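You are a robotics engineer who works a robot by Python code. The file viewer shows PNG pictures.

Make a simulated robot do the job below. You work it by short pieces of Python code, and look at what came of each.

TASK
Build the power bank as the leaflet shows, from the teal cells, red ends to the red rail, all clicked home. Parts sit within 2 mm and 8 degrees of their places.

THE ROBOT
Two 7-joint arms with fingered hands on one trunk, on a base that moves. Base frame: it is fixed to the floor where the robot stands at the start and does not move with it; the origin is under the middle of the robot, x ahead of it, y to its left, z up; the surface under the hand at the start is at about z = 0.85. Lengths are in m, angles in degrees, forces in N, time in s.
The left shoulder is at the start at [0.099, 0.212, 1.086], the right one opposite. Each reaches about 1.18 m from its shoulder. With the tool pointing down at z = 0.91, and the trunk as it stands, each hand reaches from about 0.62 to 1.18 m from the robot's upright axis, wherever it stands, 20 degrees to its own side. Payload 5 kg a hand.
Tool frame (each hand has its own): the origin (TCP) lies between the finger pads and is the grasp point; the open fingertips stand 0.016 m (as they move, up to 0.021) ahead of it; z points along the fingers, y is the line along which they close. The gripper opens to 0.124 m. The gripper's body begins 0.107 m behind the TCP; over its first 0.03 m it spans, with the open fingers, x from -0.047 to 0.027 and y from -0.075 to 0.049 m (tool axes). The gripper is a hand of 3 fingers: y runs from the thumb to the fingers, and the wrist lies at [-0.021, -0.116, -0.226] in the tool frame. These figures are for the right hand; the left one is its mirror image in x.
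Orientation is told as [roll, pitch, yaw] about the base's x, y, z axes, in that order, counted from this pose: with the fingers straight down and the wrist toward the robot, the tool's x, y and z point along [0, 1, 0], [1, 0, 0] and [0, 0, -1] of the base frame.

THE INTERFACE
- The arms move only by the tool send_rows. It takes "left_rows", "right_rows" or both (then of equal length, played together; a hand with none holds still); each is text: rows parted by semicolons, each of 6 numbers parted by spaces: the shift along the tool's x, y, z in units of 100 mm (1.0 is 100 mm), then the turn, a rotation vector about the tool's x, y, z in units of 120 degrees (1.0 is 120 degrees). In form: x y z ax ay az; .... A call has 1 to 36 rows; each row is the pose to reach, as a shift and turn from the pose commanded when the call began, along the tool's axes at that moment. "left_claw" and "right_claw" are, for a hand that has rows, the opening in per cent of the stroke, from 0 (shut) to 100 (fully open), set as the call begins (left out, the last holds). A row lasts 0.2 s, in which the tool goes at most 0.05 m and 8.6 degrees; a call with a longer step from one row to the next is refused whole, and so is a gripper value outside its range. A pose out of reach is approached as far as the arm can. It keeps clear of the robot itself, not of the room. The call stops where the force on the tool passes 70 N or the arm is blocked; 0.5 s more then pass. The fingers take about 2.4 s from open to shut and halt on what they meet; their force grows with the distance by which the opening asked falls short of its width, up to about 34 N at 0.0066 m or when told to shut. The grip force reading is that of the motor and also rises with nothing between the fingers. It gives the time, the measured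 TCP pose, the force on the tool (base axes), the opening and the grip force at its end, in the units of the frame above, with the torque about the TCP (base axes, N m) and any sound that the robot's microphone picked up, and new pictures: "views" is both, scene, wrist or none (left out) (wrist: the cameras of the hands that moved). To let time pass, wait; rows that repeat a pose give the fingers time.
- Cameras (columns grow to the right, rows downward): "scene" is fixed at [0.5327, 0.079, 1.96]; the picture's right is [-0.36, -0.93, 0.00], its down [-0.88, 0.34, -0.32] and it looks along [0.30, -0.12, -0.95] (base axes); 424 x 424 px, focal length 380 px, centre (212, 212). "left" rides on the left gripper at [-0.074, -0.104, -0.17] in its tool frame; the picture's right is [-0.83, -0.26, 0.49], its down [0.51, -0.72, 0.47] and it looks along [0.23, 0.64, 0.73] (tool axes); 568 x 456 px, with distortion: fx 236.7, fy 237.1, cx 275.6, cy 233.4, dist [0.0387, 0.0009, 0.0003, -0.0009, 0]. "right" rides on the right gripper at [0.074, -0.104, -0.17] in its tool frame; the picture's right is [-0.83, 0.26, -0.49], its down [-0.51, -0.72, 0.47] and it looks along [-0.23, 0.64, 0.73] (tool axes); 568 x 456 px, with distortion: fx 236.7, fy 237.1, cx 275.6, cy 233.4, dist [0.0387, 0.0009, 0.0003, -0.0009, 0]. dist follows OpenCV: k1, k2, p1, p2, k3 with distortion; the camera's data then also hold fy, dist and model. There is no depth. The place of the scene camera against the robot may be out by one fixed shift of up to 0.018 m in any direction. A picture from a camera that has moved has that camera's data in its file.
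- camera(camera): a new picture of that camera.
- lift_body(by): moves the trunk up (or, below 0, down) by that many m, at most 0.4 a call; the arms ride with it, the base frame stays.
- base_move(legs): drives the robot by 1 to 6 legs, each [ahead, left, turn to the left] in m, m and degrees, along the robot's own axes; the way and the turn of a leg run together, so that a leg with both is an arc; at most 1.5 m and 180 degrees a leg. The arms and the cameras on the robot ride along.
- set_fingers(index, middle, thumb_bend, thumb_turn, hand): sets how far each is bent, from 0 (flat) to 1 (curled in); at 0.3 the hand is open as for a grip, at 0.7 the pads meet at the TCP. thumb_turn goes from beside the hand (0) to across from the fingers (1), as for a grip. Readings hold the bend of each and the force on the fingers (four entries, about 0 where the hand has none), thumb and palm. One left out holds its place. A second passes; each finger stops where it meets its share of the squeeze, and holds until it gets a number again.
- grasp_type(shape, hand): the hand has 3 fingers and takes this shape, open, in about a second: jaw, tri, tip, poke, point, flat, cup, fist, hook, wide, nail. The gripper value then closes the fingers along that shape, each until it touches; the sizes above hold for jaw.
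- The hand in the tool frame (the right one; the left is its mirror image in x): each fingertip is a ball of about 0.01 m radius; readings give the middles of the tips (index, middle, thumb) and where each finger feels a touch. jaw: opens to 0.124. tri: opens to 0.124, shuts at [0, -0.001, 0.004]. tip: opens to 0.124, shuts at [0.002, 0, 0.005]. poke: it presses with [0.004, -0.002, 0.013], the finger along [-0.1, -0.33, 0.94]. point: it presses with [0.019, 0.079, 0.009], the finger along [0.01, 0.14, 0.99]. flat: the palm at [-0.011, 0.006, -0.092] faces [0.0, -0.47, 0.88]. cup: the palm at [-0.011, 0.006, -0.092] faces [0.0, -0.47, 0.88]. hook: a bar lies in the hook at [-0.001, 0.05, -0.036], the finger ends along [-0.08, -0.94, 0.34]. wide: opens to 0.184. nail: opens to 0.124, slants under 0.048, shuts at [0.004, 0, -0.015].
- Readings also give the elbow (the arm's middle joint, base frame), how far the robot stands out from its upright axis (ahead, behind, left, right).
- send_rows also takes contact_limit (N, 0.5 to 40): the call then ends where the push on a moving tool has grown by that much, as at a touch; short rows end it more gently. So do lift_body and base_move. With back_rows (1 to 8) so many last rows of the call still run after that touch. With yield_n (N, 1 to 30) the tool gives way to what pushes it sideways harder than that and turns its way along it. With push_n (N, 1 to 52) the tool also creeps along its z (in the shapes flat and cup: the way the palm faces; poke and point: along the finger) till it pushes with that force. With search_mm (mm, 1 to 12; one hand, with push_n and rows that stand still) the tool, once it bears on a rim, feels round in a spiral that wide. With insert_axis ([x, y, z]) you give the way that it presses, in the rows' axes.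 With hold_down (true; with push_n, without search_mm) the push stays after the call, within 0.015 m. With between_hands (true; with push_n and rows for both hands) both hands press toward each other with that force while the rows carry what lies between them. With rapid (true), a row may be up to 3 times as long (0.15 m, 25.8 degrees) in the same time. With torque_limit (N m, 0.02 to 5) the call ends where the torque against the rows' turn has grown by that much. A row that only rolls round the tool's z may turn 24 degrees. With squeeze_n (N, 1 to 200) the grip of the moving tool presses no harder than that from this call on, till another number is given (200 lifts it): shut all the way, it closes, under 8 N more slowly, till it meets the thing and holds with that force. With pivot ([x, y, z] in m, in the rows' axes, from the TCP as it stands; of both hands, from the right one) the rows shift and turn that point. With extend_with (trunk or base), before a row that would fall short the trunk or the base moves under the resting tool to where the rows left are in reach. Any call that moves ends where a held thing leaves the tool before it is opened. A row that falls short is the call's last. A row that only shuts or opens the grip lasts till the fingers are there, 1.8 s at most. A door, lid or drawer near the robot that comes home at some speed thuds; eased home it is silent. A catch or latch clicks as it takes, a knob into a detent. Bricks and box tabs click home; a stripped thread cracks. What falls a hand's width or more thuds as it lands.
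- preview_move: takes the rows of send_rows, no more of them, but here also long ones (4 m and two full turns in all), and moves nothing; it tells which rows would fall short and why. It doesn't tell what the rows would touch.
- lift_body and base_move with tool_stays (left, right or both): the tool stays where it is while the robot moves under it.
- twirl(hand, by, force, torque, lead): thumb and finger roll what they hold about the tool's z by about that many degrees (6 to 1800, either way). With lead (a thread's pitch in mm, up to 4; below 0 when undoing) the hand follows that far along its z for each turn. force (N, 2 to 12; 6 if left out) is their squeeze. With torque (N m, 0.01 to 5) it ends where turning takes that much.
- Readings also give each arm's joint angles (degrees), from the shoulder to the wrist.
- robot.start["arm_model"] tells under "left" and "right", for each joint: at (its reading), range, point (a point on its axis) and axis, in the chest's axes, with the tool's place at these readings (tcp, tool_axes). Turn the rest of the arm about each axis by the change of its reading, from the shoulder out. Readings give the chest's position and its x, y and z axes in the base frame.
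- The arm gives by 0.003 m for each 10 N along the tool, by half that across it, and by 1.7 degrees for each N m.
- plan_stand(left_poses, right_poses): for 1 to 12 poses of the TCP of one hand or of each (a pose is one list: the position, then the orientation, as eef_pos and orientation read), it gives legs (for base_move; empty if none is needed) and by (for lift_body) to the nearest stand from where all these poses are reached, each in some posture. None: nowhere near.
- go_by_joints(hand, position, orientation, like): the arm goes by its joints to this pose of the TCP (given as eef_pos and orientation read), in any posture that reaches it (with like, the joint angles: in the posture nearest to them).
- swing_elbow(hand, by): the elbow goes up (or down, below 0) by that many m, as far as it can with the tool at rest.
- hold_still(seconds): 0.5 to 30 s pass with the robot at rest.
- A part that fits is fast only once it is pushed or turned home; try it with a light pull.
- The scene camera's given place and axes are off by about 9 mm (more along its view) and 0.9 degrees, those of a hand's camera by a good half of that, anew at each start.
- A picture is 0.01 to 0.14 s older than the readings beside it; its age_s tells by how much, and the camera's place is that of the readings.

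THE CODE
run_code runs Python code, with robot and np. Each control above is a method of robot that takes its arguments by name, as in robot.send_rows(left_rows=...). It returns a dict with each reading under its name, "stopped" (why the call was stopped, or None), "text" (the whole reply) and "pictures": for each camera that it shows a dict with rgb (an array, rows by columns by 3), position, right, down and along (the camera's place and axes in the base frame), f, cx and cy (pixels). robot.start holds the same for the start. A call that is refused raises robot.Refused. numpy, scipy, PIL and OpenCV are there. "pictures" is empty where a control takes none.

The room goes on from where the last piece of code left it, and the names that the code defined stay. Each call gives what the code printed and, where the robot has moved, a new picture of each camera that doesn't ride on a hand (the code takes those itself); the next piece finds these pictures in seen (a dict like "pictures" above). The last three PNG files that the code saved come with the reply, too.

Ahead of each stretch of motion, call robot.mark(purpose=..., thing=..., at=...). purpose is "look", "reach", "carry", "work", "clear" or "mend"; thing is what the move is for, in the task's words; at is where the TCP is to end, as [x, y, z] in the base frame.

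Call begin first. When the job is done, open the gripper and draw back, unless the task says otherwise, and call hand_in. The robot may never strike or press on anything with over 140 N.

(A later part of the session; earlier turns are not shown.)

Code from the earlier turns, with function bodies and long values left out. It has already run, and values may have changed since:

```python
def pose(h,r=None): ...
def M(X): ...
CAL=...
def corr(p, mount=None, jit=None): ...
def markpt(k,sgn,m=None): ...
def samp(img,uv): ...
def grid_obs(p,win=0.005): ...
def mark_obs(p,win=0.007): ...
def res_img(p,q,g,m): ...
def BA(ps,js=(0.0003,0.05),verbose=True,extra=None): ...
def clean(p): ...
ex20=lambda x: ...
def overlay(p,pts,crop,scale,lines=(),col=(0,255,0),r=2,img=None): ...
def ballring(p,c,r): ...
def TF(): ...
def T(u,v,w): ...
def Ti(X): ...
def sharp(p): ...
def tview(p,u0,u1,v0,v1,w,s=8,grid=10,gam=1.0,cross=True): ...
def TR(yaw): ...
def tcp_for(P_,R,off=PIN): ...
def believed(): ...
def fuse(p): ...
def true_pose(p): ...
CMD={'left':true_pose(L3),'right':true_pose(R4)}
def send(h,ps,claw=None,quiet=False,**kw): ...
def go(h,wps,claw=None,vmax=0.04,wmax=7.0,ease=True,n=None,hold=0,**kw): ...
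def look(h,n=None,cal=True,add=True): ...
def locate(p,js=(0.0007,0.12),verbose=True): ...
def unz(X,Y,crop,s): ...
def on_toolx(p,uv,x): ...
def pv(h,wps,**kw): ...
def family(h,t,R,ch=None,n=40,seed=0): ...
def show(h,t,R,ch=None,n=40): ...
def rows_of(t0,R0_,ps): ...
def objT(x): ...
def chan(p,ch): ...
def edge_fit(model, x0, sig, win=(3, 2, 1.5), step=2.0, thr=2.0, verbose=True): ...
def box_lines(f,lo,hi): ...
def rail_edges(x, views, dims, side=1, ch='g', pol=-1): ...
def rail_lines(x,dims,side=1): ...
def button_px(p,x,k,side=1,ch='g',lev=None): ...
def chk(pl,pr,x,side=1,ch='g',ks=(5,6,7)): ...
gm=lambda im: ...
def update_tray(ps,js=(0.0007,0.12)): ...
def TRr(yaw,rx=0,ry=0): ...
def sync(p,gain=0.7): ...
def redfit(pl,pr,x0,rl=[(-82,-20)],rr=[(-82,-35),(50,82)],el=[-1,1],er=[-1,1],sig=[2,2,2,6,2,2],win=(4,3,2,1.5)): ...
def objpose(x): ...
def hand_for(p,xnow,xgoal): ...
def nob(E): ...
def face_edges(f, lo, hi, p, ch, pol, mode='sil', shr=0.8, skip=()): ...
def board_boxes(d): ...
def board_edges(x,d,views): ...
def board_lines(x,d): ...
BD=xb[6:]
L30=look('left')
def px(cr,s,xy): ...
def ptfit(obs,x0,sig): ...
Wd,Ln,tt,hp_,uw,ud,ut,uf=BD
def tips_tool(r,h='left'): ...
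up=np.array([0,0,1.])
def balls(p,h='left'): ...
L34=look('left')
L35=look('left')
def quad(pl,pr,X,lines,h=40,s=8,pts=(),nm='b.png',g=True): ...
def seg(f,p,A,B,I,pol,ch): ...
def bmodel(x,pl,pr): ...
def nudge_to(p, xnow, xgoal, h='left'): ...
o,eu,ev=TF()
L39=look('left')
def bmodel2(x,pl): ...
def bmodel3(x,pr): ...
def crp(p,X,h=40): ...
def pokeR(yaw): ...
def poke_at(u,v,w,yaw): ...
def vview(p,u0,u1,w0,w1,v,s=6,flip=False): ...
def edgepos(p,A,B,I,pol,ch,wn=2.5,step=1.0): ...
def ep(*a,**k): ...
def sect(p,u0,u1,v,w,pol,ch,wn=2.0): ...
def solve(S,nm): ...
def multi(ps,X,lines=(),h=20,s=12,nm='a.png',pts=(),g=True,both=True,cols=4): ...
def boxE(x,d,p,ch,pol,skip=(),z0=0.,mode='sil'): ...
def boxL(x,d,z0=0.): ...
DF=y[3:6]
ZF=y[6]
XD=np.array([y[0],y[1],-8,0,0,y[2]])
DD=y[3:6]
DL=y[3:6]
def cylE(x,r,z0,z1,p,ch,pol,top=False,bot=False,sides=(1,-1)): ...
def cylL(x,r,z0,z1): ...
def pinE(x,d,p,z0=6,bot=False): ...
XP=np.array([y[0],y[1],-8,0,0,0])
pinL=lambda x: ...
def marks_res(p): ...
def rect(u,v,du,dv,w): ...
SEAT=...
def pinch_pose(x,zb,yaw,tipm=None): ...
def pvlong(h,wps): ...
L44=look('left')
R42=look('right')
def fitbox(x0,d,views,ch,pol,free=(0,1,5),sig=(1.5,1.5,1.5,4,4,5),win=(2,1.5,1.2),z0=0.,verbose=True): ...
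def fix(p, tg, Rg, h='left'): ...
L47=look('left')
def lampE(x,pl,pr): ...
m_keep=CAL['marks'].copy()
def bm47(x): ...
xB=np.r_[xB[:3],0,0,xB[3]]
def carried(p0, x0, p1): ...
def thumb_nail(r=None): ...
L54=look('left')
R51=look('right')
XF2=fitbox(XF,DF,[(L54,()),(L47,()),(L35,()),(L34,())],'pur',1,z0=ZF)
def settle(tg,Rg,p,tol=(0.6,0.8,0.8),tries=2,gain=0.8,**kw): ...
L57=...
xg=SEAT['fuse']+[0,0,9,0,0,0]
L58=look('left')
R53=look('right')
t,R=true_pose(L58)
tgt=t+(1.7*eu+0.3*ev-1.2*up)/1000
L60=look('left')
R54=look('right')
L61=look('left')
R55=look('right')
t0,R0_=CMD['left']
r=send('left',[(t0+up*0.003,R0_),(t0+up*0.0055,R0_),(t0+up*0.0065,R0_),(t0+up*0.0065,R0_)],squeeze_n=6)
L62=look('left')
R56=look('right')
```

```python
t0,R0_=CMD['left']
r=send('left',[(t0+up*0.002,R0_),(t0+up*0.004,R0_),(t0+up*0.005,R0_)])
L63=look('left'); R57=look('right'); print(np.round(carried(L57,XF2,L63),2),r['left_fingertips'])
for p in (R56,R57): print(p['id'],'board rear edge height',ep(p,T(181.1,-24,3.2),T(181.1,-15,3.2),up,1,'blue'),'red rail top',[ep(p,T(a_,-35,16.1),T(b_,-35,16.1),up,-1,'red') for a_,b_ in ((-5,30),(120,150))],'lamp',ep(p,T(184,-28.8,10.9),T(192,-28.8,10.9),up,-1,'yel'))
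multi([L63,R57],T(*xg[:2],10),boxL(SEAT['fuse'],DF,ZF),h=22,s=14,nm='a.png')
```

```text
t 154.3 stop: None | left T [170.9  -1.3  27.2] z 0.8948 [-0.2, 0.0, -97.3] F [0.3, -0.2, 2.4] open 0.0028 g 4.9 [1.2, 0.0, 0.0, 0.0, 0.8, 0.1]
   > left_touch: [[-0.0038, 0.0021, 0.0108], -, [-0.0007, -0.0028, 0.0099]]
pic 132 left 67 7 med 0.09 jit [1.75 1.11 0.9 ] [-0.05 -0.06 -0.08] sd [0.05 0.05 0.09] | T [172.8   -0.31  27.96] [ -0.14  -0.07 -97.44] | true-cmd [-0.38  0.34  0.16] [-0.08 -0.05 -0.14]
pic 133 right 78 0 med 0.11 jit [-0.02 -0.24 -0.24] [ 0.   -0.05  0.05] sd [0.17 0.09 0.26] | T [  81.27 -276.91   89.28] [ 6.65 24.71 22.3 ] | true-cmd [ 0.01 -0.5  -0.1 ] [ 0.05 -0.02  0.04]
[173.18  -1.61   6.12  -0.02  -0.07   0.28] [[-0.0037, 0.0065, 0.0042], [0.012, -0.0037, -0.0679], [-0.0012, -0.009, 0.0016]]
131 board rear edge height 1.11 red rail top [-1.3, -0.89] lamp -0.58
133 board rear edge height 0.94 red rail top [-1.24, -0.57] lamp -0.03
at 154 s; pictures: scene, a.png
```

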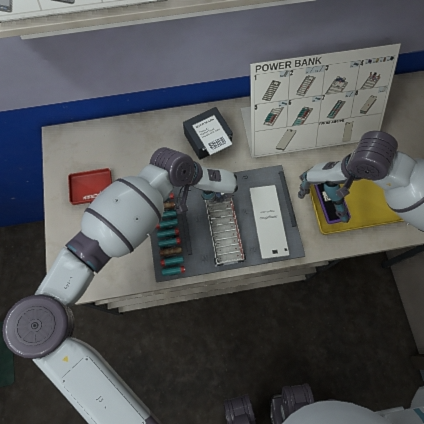

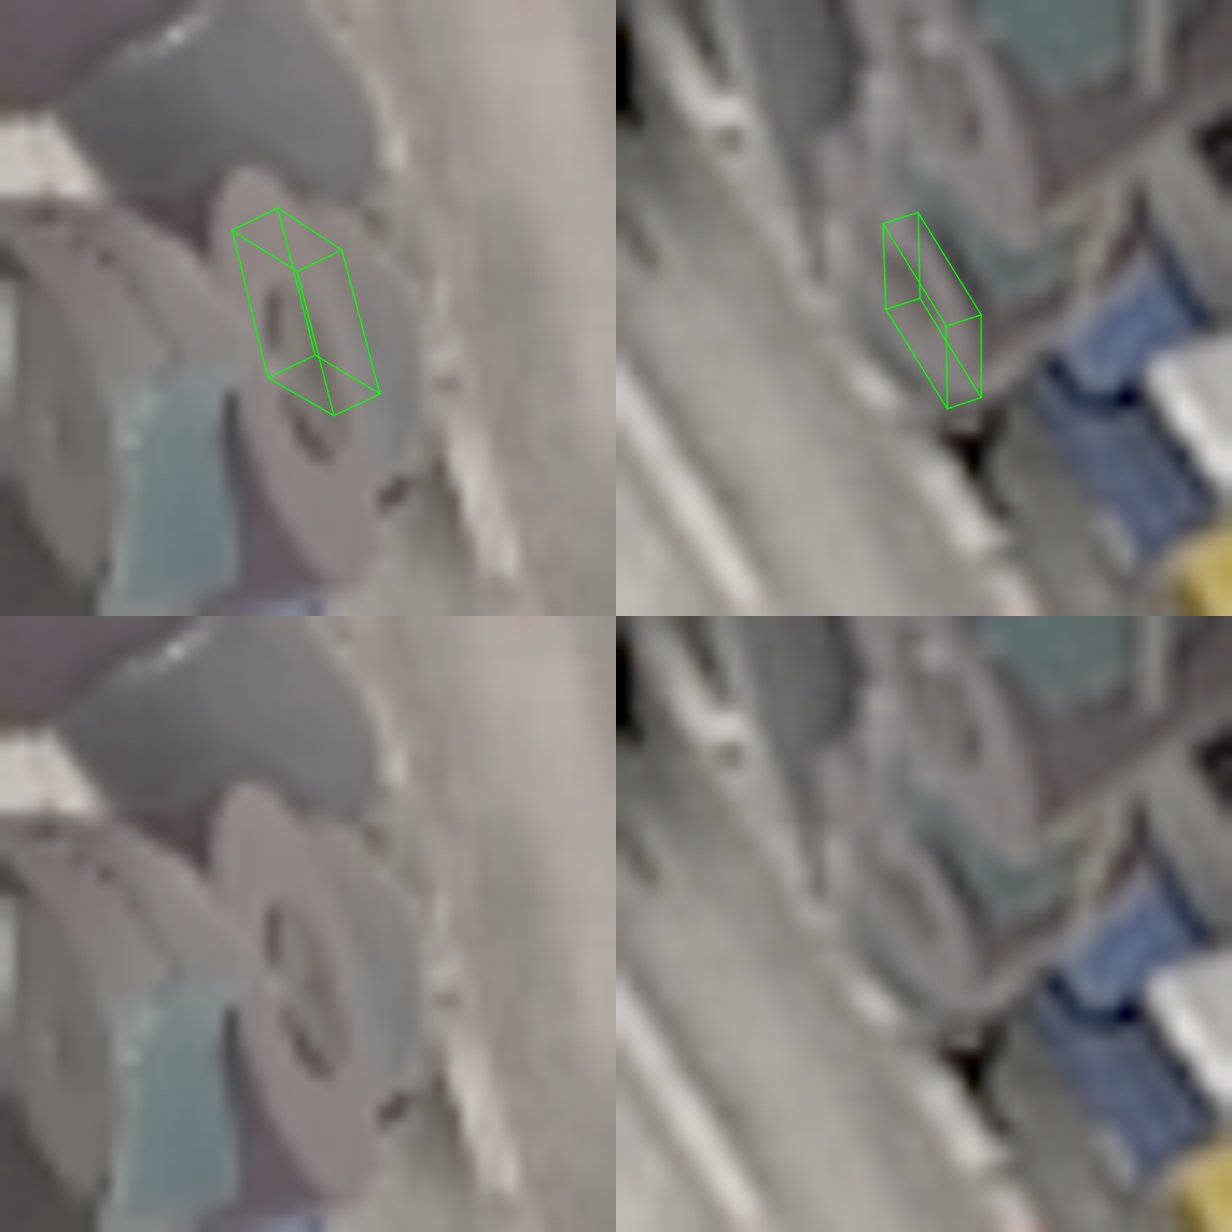

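```python
t0,R0_=CMD['left']; s_=(1.6*eu+0.4*ev)/1000
r=send('left',[(t0+s_+up*0.001,R0_)],quiet=True)
r=send('left',[CMD['left']]*7,push_n=20,squeeze_n=12)
L64=look('left'); print(r['left_fingertips'])
```

```text
t 156.4 stop: None | left T [173.7  -0.1  26.2] z 0.8938 [0.1, -0.3, -97.4] F [-0.2, 2.1, 19.9] open 0.0003 g 5.2 [8.1, 0.0, 0.1, 0.0, 12.3, 0.0]
   > left_mean force: [0.25, 1.51, 15.05]
   > left_touch: [[-0.003, -0.0005, 0.009], -, [-0.0014, -0.0027, 0.008]]
   > right_mean force: [-0.08, 0.16, 0.22]
pic 134 left 65 7 med 0.08 jit [0.53 0.41 0.88] [-0.03 -0.03  0.  ] sd [0.05 0.05 0.1 ] | T [174.75  -0.05  26.8 ] [  0.14  -0.26 -97.36] | true-cmd [1.05 0.1  0.61] [ 0.03 -0.04  0.04]
[[-0.0039, 0.0046, 0.0042], [0.0133, -0.0042, -0.0649], [-0.0008, -0.0083, 0.0023]]
at 156 s; pictures: scene
```

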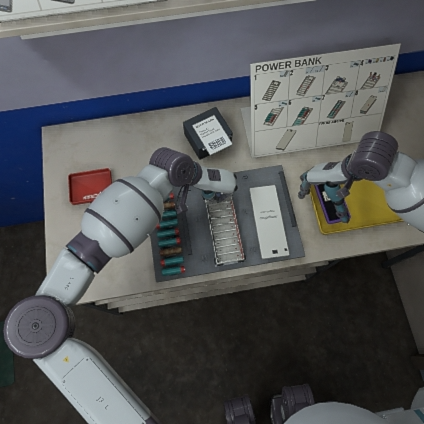

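```python
sync(L64,1.0)
t0,R0_=CMD['left']; CMD['left']=(t0-up*0.0095,R0_); t0=CMD['left'][0]
tgD,RgD=pinch_pose(XD,DD[2]+0.3,XD[5]-90+3.0)
robot.mark(purpose='reach',thing='display',at=list(map(float,tgD)))
r=go('left',[(t0+up*0.022,R0_,0.012),(tgD+up*0.028,RgD,0.025),(tgD+up*0.013,RgD,0.008)],claw=20,squeeze_n=5)
L65=look('left'); R58=look('right'); B=balls(L65); print(np.round(Ti(B),1),r['left_fingertips'])
XD2=fitbox(XD,DD,[(L47,()),(L35,()),(L34,()),(L39,())],'g',-1)
multi([L65,R58],T(*XD[:2],4),boxL(XD2,DD),h=30,s=10,nm='a.png',pts=B[[0,2]])
multi([L65,R58],T(173.5,0,8),boxL(SEAT['fuse'],DF,ZF),h=22,s=14,nm='b.png',g=False)
```

```text
t 158.6 stop: None | left T [245.  -55.8  21.8] z 0.8894 [-0.4, -0.1, -124.1] F [0.0, -0.4, -0.5] open 0.0247 g 0.0 [0.0, 0.0, 0.0, 0.0, 0.0, 0.0]
pic 135 left 71 8 med 0.14 jit [1.07 1.13 0.68] [-0.13 -0.05  0.02] sd [0.04 0.05 0.13] | T [245.24 -55.25  22.37] [  -0.3    -0.15 -124.06] | true-cmd [-0.13 -0.44 -2.13] [ 0.04  0.33 -0.17]
pic 136 right 82 0 med 0.09 jit [ 0.34  0.11 -0.73] [ 0.01 -0.12  0.05] sd [0.15 0.09 0.24] | T [  81.53 -276.9    89.09] [ 6.62 24.69 22.29] | true-cmd [ 0.26 -0.48 -0.29] [ 0.04 -0.04  0.04]
[[234.6 -76.   17. ]
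 [259.1 -59.   78.5]
 [254.  -36.3  18.5]] [[-0.0021, 0.0218, 0.0047], [0.0132, -0.0035, -0.0569], [-0.0003, -0.0224, 0.0031]]
x [244.64 -55.5  -26.78] 
sd [0.04 0.04 0.33]
102:8/0.15 102:8/0.06 102:7/-0.20 102:8/-0.09 102:3/-0.20 102:3/-0.28 79:4/-0.16 79:4/-0.01 79:7/-0.09 79:7/-0.00 79:3/-0.01 79:3/0.20 76:5/0.22 76:5/0.15 76:6/-0.14 76:6/-0.05 76:3/-0.03 76:3/-0.13 87:4/0.00 87:4/-0.06 87:7/-0.02 87:7/-0.01 87:3/-0.16 87:3/-0.11
at 159 s; pictures: scene, a.png, b.png
```

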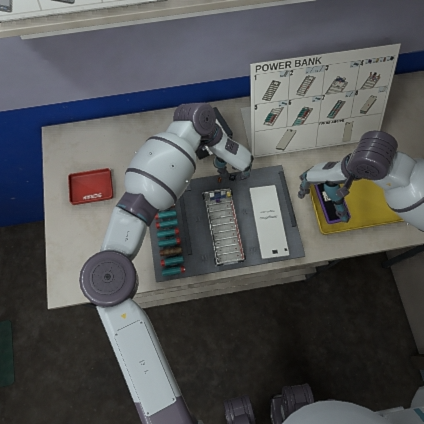

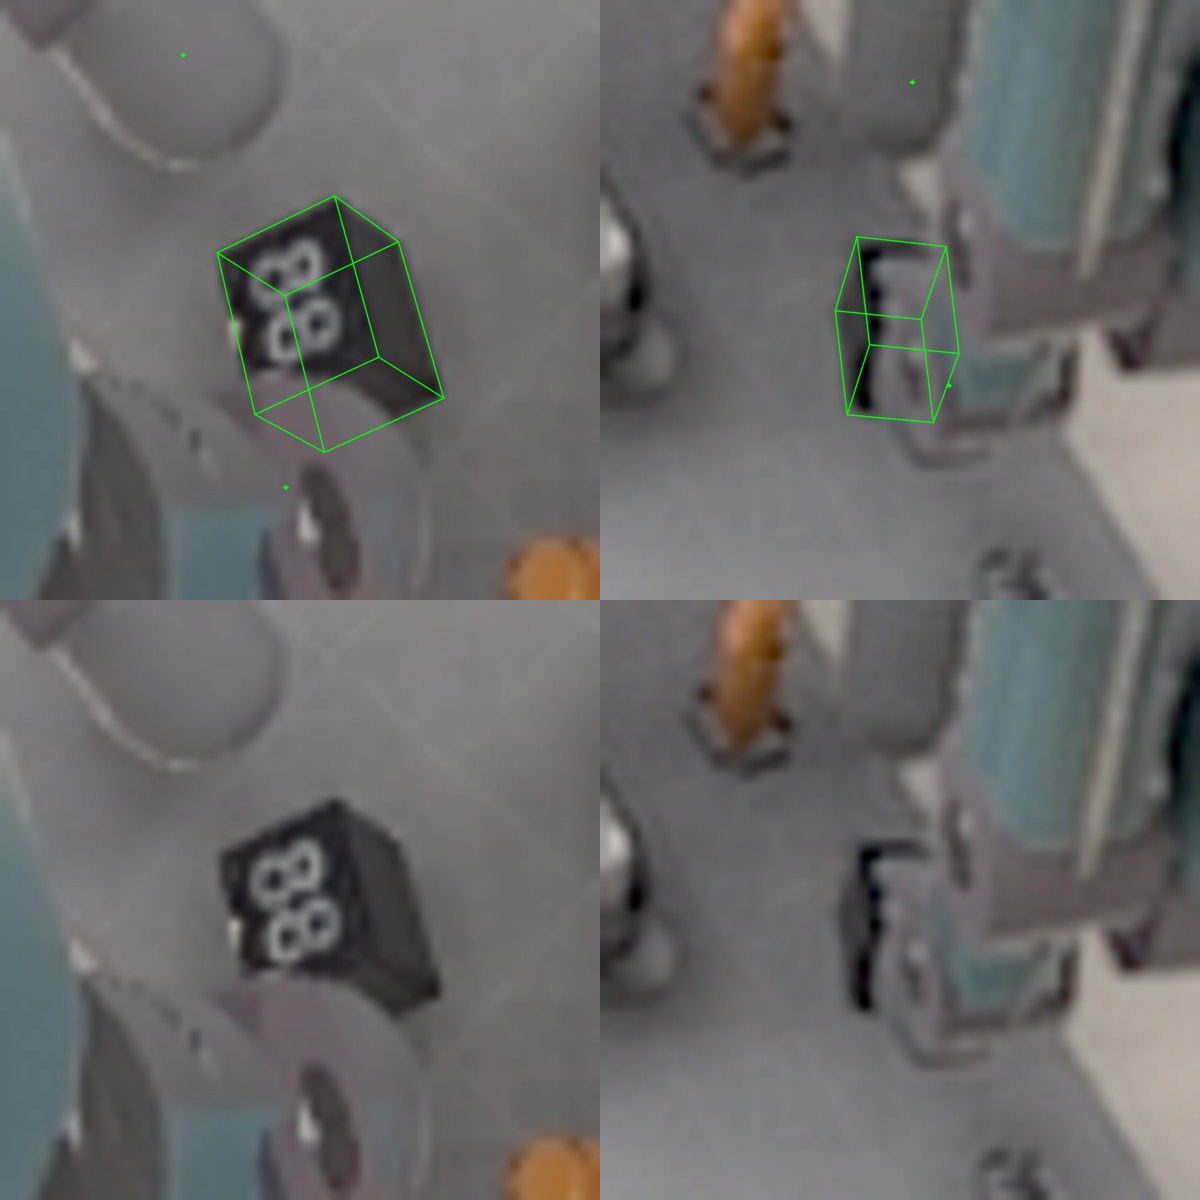

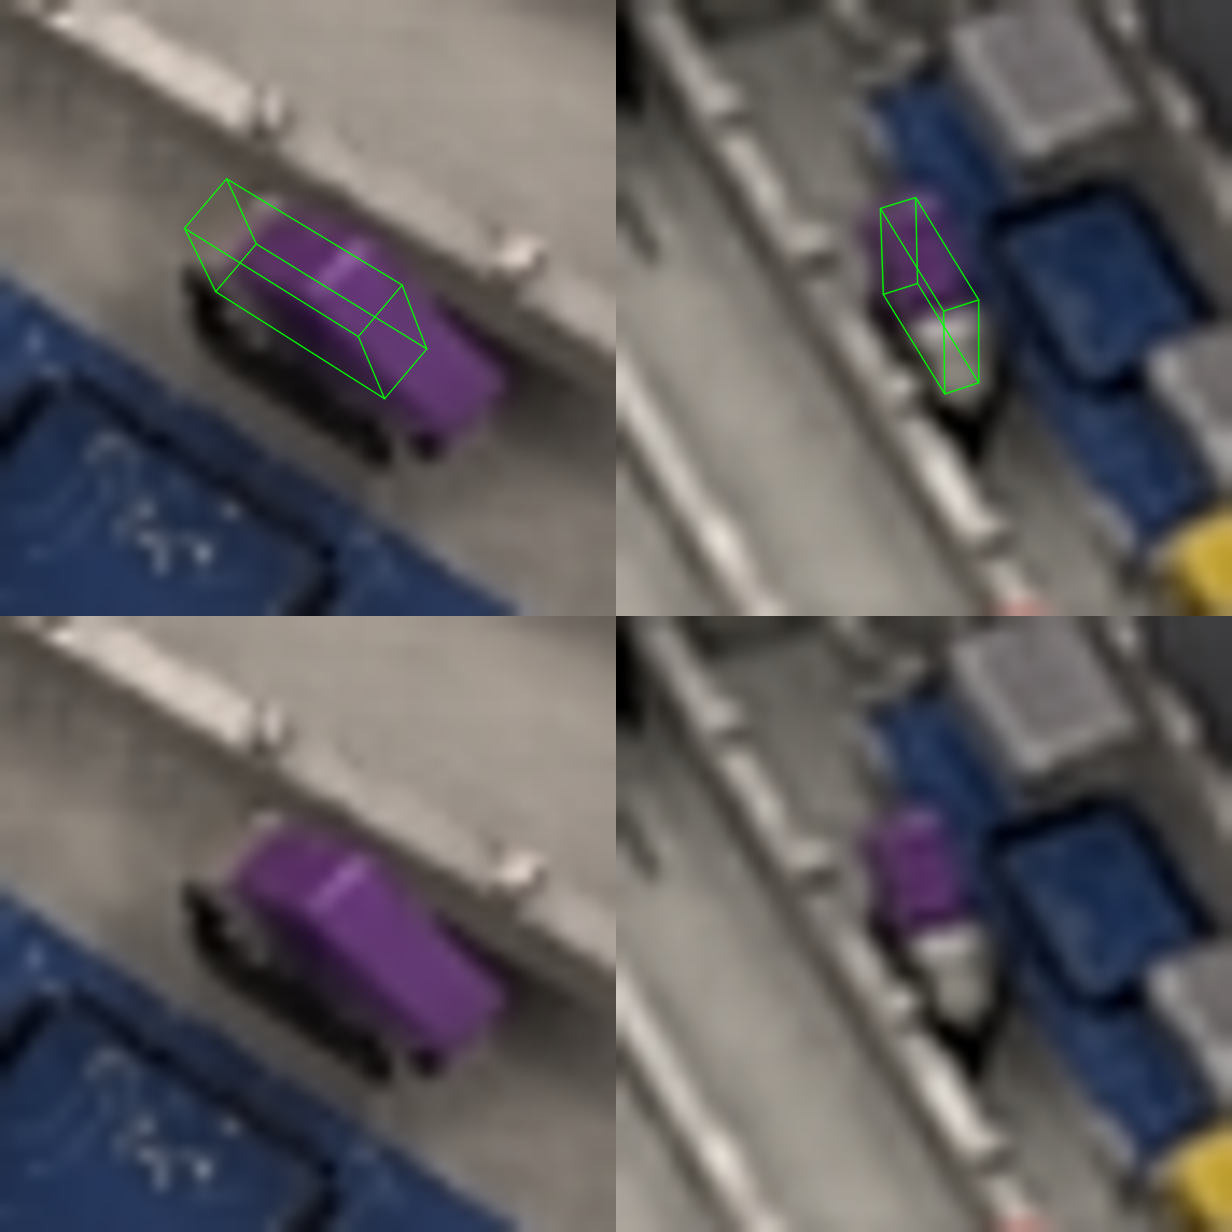

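```python
best=None
for rx,v_,w_ in ((-45,-2,4),(-55,-3,4.5)):
    xf=fitbox([173.3,v_,w_,rx,0,0],DF,[(L65,()),(R58,())],'pur',1,free=range(6),sig=(1,3,3,15,6,6),z0=ZF,win=(4,3,2,1.5,1.2))
    f=objT(xf); print([np.round(Ti(f((0,s*DF[1]/2,z))),1).tolist() for z in (0,DF[2]) for s in (-1,1)])
hold=[rect(173.5,-0.4,7.4,13.8,5.5)]
multi([L65,R58],T(173.5,0,8),boxL(xf,DF,ZF)+boxL(xf,DF)+[(hold[0],(255,255,0))],h=22,s=14,nm='b.png',g=True)
```

```text
x [172.54  -4.7    5.   -47.79   1.71  -3.78] 
sd [0.2  0.13 0.21 0.   0.94 0.87]
135:1/0.05 135:1/-0.51 135:6/-0.09 135:6/0.67 135:3/-0.10 135:3/-0.69 136:1/-0.09 136:1/1.07 136:1/-0.11 136:1/1.02 136:4/0.74 136:4/-0.66
[[172.4, -8.3, 9.0], [172.7, -1.1, 1.0], [173.5, 3.2, 19.4], [173.7, 10.4, 11.5]]
x [172.81  -2.83   7.93 -45.08   3.15  -5.68] 
sd [0.18 0.58 0.58 3.32 0.79 0.87]
135:1/-0.28 135:1/0.03 135:6/-0.03 135:6/0.31 135:3/0.04 135:3/-0.77 - - - - 136:2/-0.01 136:3/0.01
[[172.6, -6.6, 11.7], [173.0, 1.0, 4.1], [174.3, 4.3, 22.7], [174.7, 11.9, 15.1]]
at 159 s; pictures: b.png
```

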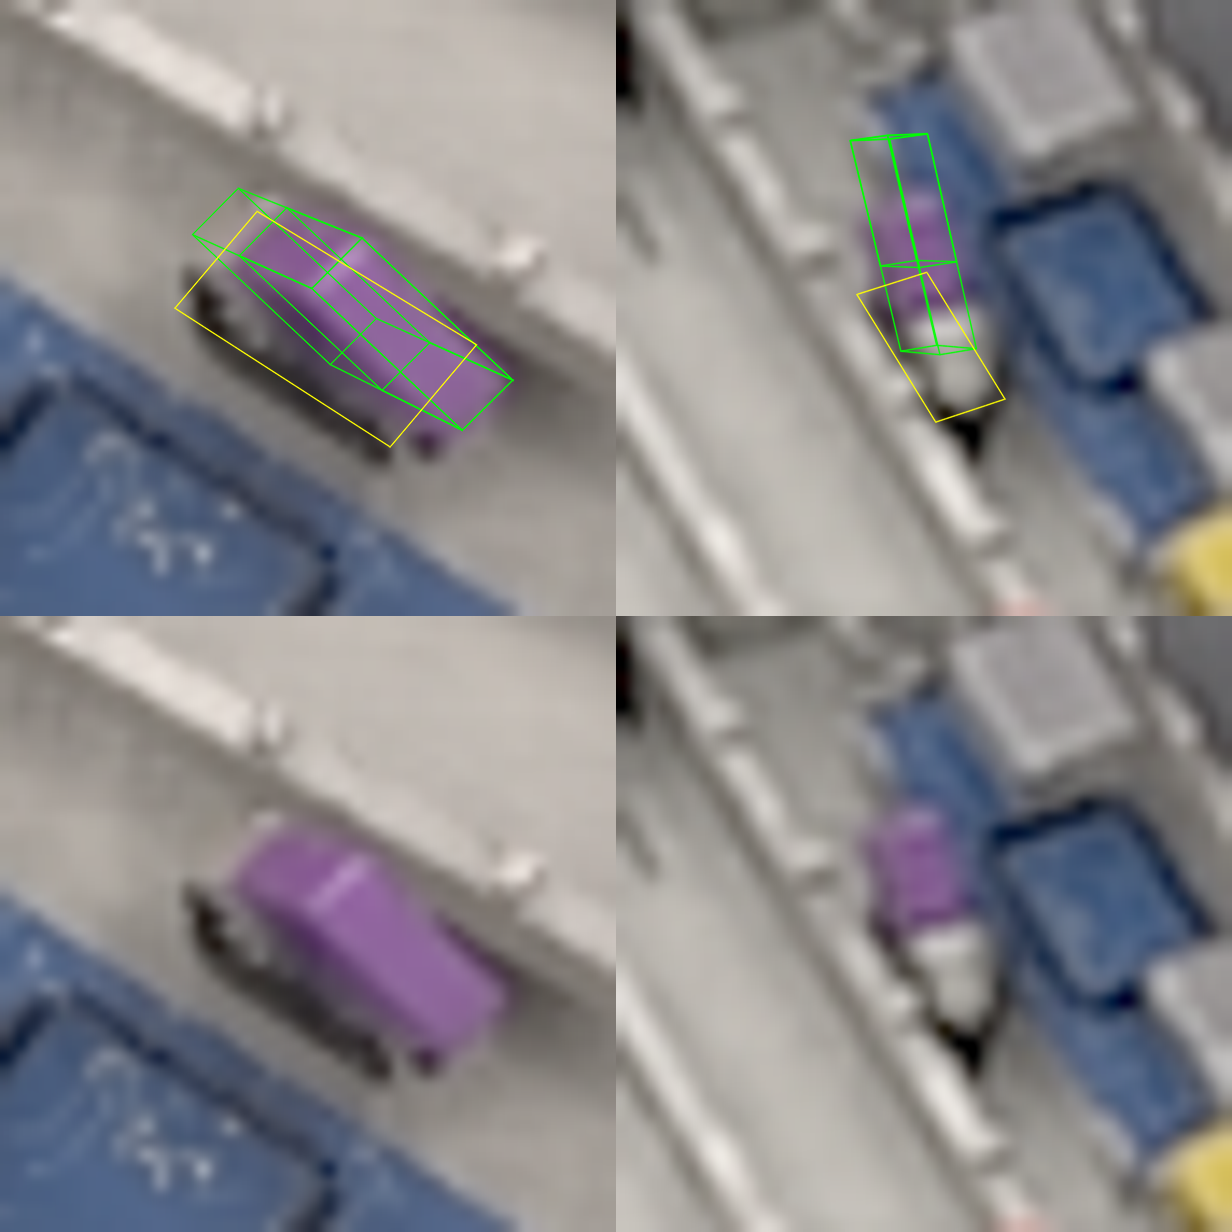

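```python
cl=crp(L65,T(173.5,0,8),22); cr_=crp(R58,T(173.5,0,8),22); a_,b_,h_=DF[0]/2,DF[1]/2,DF[2]
obs=[(L65,(-a_,-b_,h_),px(cl,14,(368,237))),(L65,(a_,-b_,h_),px(cl,14,(315,290))),(L65,(-a_,b_,h_),px(cl,14,(503,378))),(L65,(a_,b_,h_),px(cl,14,(447,440))),
(L65,(-a_,-b_,ZF),px(cl,14,(287,209))),(L65,(a_,-b_,ZF),px(cl,14,(237,262))),
(R58,(-a_,-b_,h_),px(cr_,14,(872-616,208))),(R58,(a_,-b_,h_),px(cr_,14,(932-616,200))),(R58,(-a_,-b_,ZF),px(cr_,14,(912-616,322))),(R58,(a_,-b_,ZF),px(cr_,14,(968-616,312))),
(R58,(-a_,-b_,0),px(cr_,14,(937-616,398))),(R58,(a_,-b_,0),px(cr_,14,(985-616,390)))]
xf=ptfit(obs,np.array([173,-2,3,-30,0,0.]),[3,5,5,40,10,10])
f=objT(xf); print([np.round(Ti(f((0,s*DF[1]/2,z))),1).tolist() for z in (0,DF[2]) for s in (-1,1)])
multi([L65,R58],T(173.5,0,8),boxL(xf,DF,ZF)+boxL(xf,DF)+[(hold[0],(255,255,0))],h=22,s=14,nm='b.png',g=True)
```

```text
[172.71  -4.53   3.88 -46.09  -1.72  -6.34] res [-0.   0.1  0.1 -0.3 -0.   0.6  0.3 -0.5 -0.1  0.3  0.  -0.3  1.  -0.7 -0.6 -0.7  0.6  0.1 -0.7  0.2  0.5  0.7 -0.3  0.6]
[[172.2, -8.2, 7.7], [173.2, -0.8, 0.0], [173.1, 3.0, 18.5], [174.1, 10.3, 10.8]]
at 159 s; pictures: b.png
```

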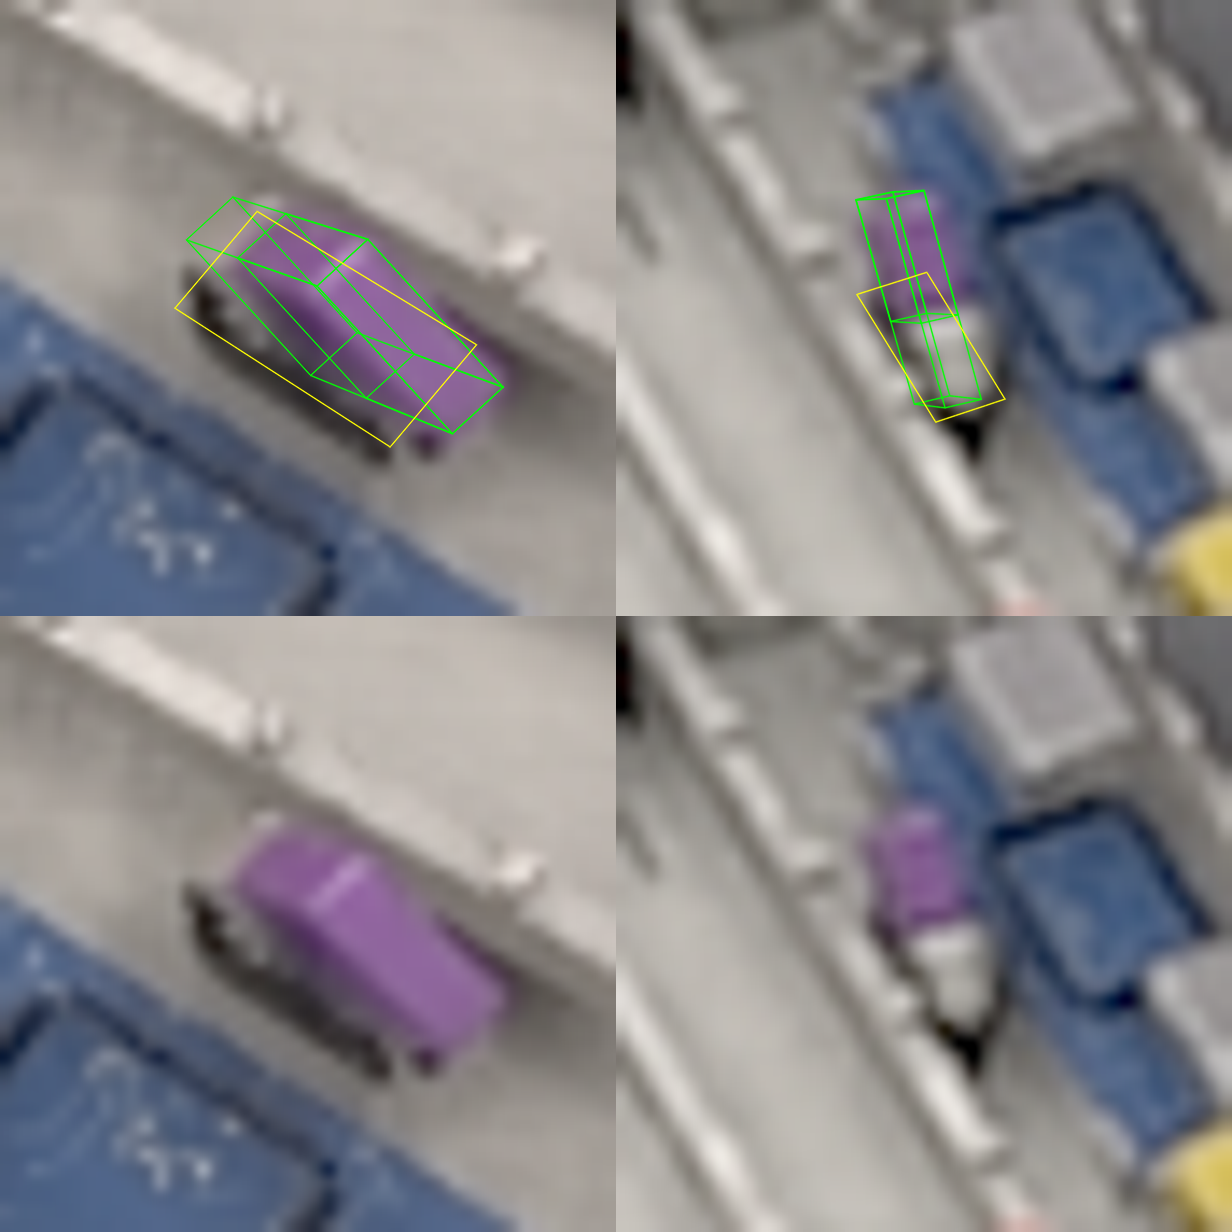

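```python
Wf=objpose(xf); Wp={k:T(*globals()[k][:3]) for k in ('XD2','XP')}; a0=CAL['marks'][5]
update_tray([L65]); o,eu,ev=TF()
for k,X in Wp.items(): globals()[k][:3]=Ti(X); globals()[k][5]-=np.degrees(CAL['marks'][5]-a0)
xf[:3]=Ti(Wf[0]); print(np.round(xf,2))
Cc=objT(xf)((0,-DF[1]/2,DF[2])); print('C',np.round(Ti(Cc),2))
TIPC=np.array([-0.9,0.3,4.6])/1000
Rg=TRr(2,rx=-46); tg=Cc+up*0.001-Rg@TIPC
print(np.round(Ti(tg+Rg@[-0.0,0,-0.1])))
sync(L65,0.8); t0,R0_=CMD['left']
wps=[(t0+up*0.020,R0_,0.012),(tg+up*0.026,Rg),(tg+up*0.011,Rg,0.008)]
r=pvlong('left',wps+[(tg,Rg),(tg-ev*0.008+up*0.002,TRr(2))]); pv('left',wps,wmax=8)
multi([L65,L44,L30,L47],T(173.5,-0.4,5),[rect(173.5,-0.4,7.4,13.8,5.5)],h=16,s=12,nm='a.png')
```

```text
tray change [-0.1604 -0.3254 -3.65  ]
[172.88  -3.93   3.88 -46.09  -1.72  -6.34]
C [173.27   3.57  18.54]
[173.  79.  92.]
13 every row is in reach
left fingertips at the last pose, as now bent (base frame): [[0.926, -0.089, 0.886], [0.903, -0.071, 0.948], [0.882, -0.081, 0.888]]
20 every row is in reach
at 159 s; pictures: scene, a.png
```

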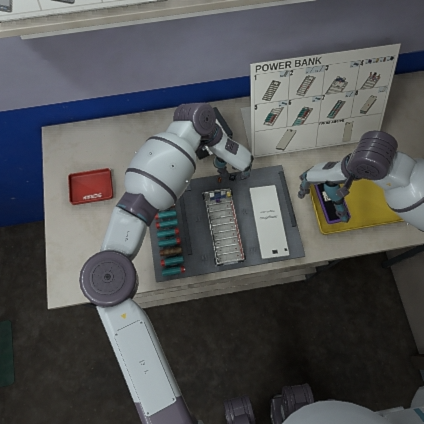

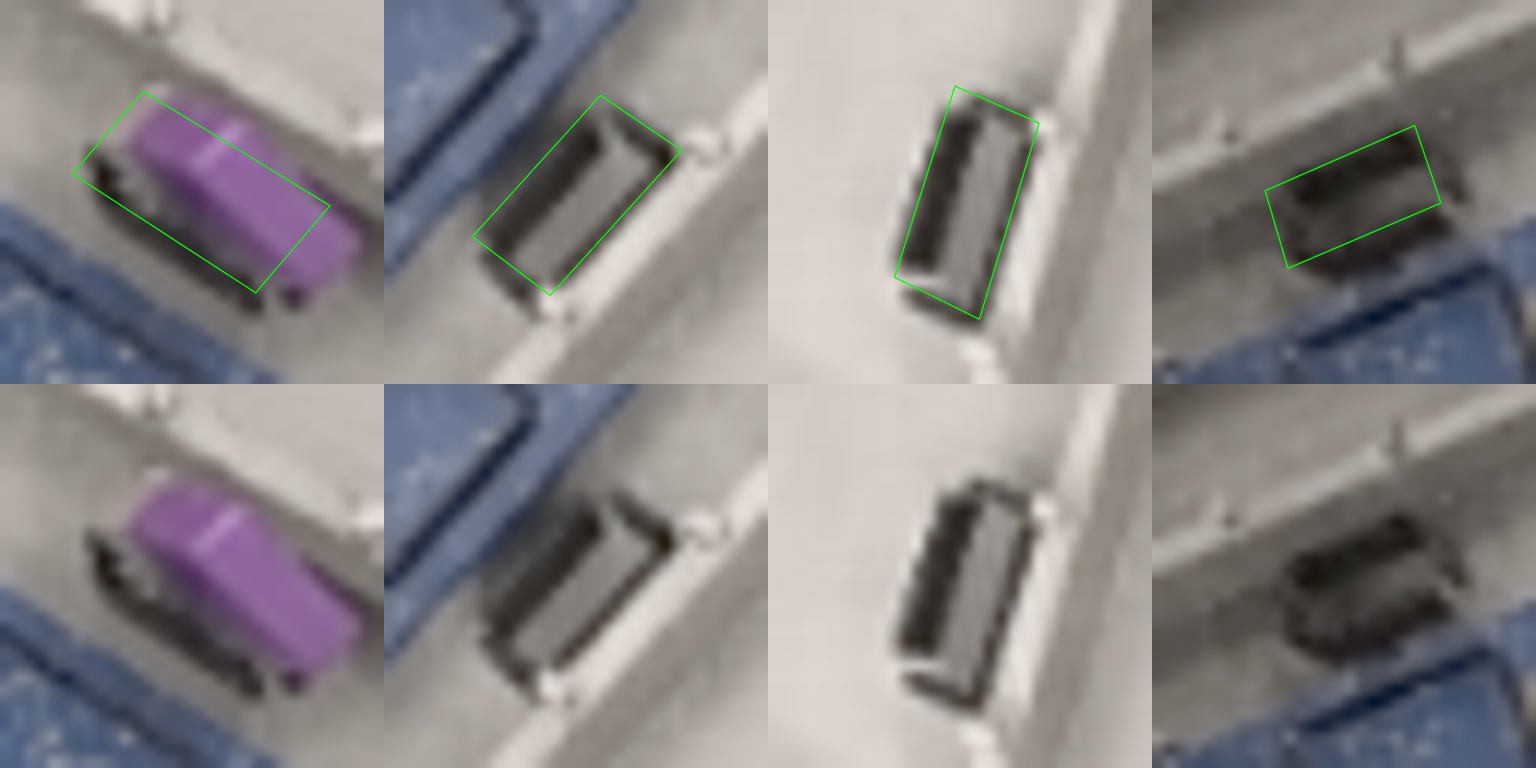

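```python
def board_ref(views,verbose=True):
    def md(y):
        x=np.r_[y[0],y[1],3.24,0,0,y[2]]; f=objT(x); Bx=board_boxes(BD); E=[]
        for p,ports,rear in views:
            for k in ports: E+=face_edges(f,*Bx[k],p,'g',1,'top',shr=1.5)
            zc=tt if Ti(corr(p)['position'])[0]>181 else 0
            for a_,b_ in rear: E.append(seg(f,p,(-Wd/2,a_,zc),(-Wd/2,b_,zc),(1,0,0),1,'blue'))
        return E
    return edge_fit(md,[191.94,-0.31,0.1],[1,1,0.4],win=(1.5,1.2),verbose=verbose)
y=board_ref([(L65,[1,2],[(-17,17)])])
y=board_ref([(R58,[1,2],[(-17,-8)])]); y=board_ref([(R42,[1,2],[(-17,-8)])]); y=board_ref([(R51,[1,2],[(-17,-8)])]); y=board_ref([(L54,[2],[(-17,17)])]);y=board_ref([(L47,[1,2],[(-17,17)])])
multi([L65,R58],T(190,0,5),board_lines(xB,BD)+boxL(SEAT['lamp'],DL),h=60,s=6,nm='a.png',both=False)
```

```text
x [192.18   0.1    0.53] 
sd [0.04 0.04 0.13]
135:6/0.31 135:7/0.06 135:8/-0.04 135:8/-0.45 135:6/-0.89 135:6/0.04 135:6/0.07 135:6/-0.61 135:23/-0.35
x [191.53  -0.03   0.19] 
sd [0.1  0.12 0.26]
136:3/-0.22 136:3/-0.20 136:4/-0.26 136:4/-0.25 136:3/-0.59 136:3/-0.20 136:4/-0.02 136:4/0.19 136:3/0.37
x [191.48  -0.24   0.53] 
sd [0.1  0.12 0.25]
98:3/-0.36 98:3/-0.15 98:4/-0.03 98:4/0.07 98:3/-0.11 98:3/-0.27 98:4/-0.08 98:4/0.03 98:3/0.68
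x [191.59  -0.21   0.34] 
sd [0.1  0.13 0.25]
117:3/-0.25 117:3/-0.18 117:4/-0.16 117:4/-0.10 117:2/-1.21 117:3/-0.41 117:4/-0.18 117:4/-0.06 117:3/0.44
x [191.96   0.06   1.12] 
sd [0.05 0.05 0.17]
116:6/-0.06 116:7/-0.08 116:10/0.17 116:9/-0.15 116:38/-0.26
x [192.09   0.35   0.25] 
sd [0.05 0.06 0.15]
102:5/-0.02 102:5/-0.07 102:6/0.04 102:6/-0.13 102:5/0.14 102:5/0.06 102:5/0.04 102:5/-0.14 102:17/-0.34
at 159 s; pictures: a.png
```

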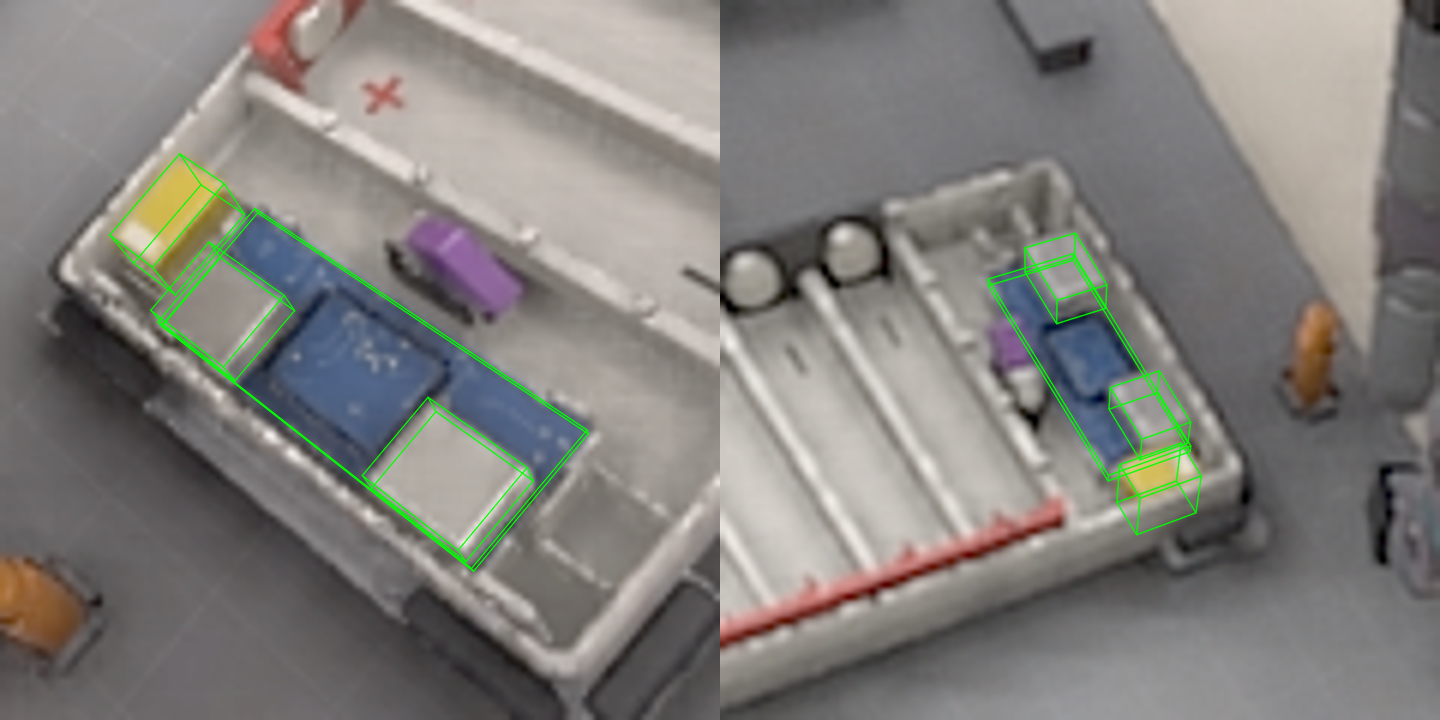

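```python
Wf=objpose(xf); Wp={k:T(*globals()[k][:3]) for k in ('XD2','XP')}; a0=CAL['marks'][5]
CAL['marks']=m_keep.copy(); o,eu,ev=TF(); locate(L65)
for k,X in Wp.items(): globals()[k][:3]=Ti(X); globals()[k][5]-=np.degrees(CAL['marks'][5]-a0)
xf[:3]=Ti(Wf[0]); print(np.round(xf,2),np.round(XD2,2),np.round(XP,2))
robot.mark(purpose='mend',thing='purple fuse',at=list(map(float,tg)))
r=go('left',wps,claw=7,wmax=8)
L66=look('left'); R59=look('right'); B=balls(L66); print(np.round(Ti(B),1),r['left_fingertips'])
multi([L66,R59],T(173.5,0,14),boxL(xf,DF,ZF)+boxL(xf,DF),h=28,s=11,nm='a.png',pts=B[[0,2]])
```

```text
pic 135 left 71 8 med 0.14 jit [1.07 1.13 0.68] [-0.14 -0.05  0.02] sd [0.04 0.05 0.13] | T [245.24 -55.25  22.37] [  -0.29   -0.15 -124.06] | true-cmd [-0.14 -0.44 -2.12] [ 0.04  0.33 -0.18]
[172.71  -4.53   3.88 -46.09  -1.72  -6.34] [244.64 -55.5   -8.     0.     0.   -26.78] [243.94 -15.5   -8.     0.     0.     0.1 ]
t 164.4 stop: None | left T [173.9   9.2  33.4] z 0.901 [-46.0, 1.5, -9.3] F [0.1, 0.4, -0.2] open 0.0116 g 0.1 [0.0, 0.0, 0.1, 0.0, 0.0, 0.1]
pic 137 left 51 5 med 0.11 jit [-0.88 -0.53  0.02] [-0.02 -0.15  0.07] sd [0.06 0.08 0.17] | T [172.7    7.87  32.97] [-45.95   1.32  -9.27] | true-cmd [-0.11  0.98 -0.13] [ 0.02 -0.12 -0.02]
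pic 138 right 87 0 med 0.10 jit [ 0.37 -0.19 -0.57] [ 0.04 -0.05  0.05] sd [0.15 0.09 0.25] | T [  81.36 -276.89   89.34] [ 6.68 24.75 22.31] | true-cmd [ 0.09 -0.47 -0.03] [0.06 0.03 0.04]
[[188.6   3.   29.8]
 [169.6  56.   61.7]
 [158.3   6.   30.6]] [[-0.0023, 0.0144, 0.005], [0.0122, -0.0043, -0.0552], [0.0001, -0.0159, 0.0023]]
at 164 s; pictures: scene, a.png
```

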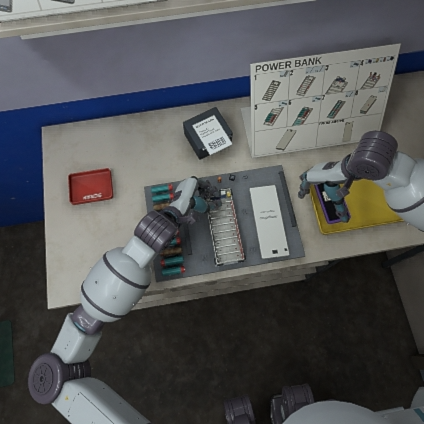

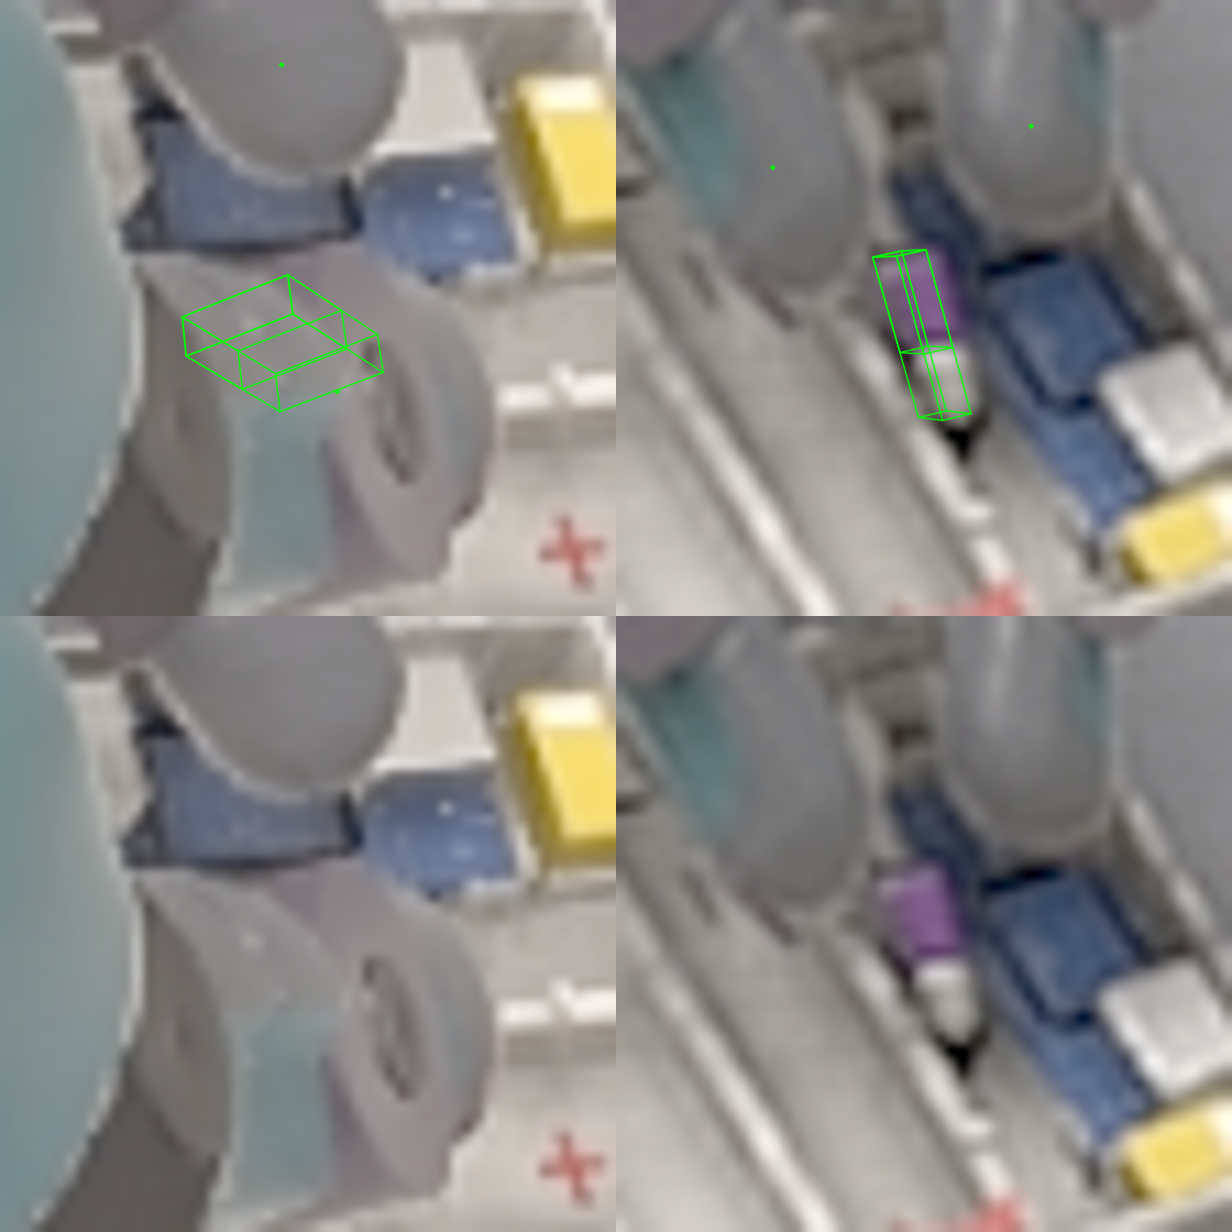

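```python
Pm=T(173.6,3.0,19.0); Rg=true_pose(L66)[1]; tg=Pm-Rg@TIPC
tc,Rc=fix(L66,tg,Rg)
r=go('left',[(tc+up*0.006,Rc,0.004),(tc,Rc,0.002)],contact_limit=1.5)
L67=look('left'); R60=look('right'); B=balls(L67); t,R=true_pose(L67); print(np.round(Ti(B),1),np.round(Ti(t+R@TIPC),2))
multi([L67,R60],T(173.5,0,14),boxL(xf,DF,ZF)+boxL(xf,DF),h=24,s=13,nm='a.png',pts=B[[0,2]])
```

```text
t 165.8 stop: None | left T [173.5   5.3  21.7] z 0.8893 [-46.0, 1.5, -9.3] F [0.1, -0.2, -0.1] open 0.0116 g 0.0 [0.0, 0.0, 0.1, 0.0, 0.3, 0.1]
pic 139 left 51 5 med 0.12 jit [0.33 0.25 0.84] [-0.03 -0.19  0.04] sd [0.06 0.07 0.15] | T [173.63   6.23  22.28] [-45.93   1.27  -9.29] | true-cmd [0.24 0.28 0.59] [ 0.03 -0.17 -0.05]
pic 140 right 86 0 med 0.10 jit [ 0.43 -0.08 -0.51] [ 0.02 -0.04  0.05] sd [0.15 0.09 0.24] | T [  81.4  -276.77   89.35] [ 6.67 24.76 22.31] | true-cmd [ 0.14 -0.36 -0.02] [0.04 0.04 0.04]
[[189.6   1.3  19.1]
 [170.5  54.3  51. ]
 [159.2   4.3  19.9]] [173.95   2.3   19.72]
at 166 s; pictures: scene, a.png
```

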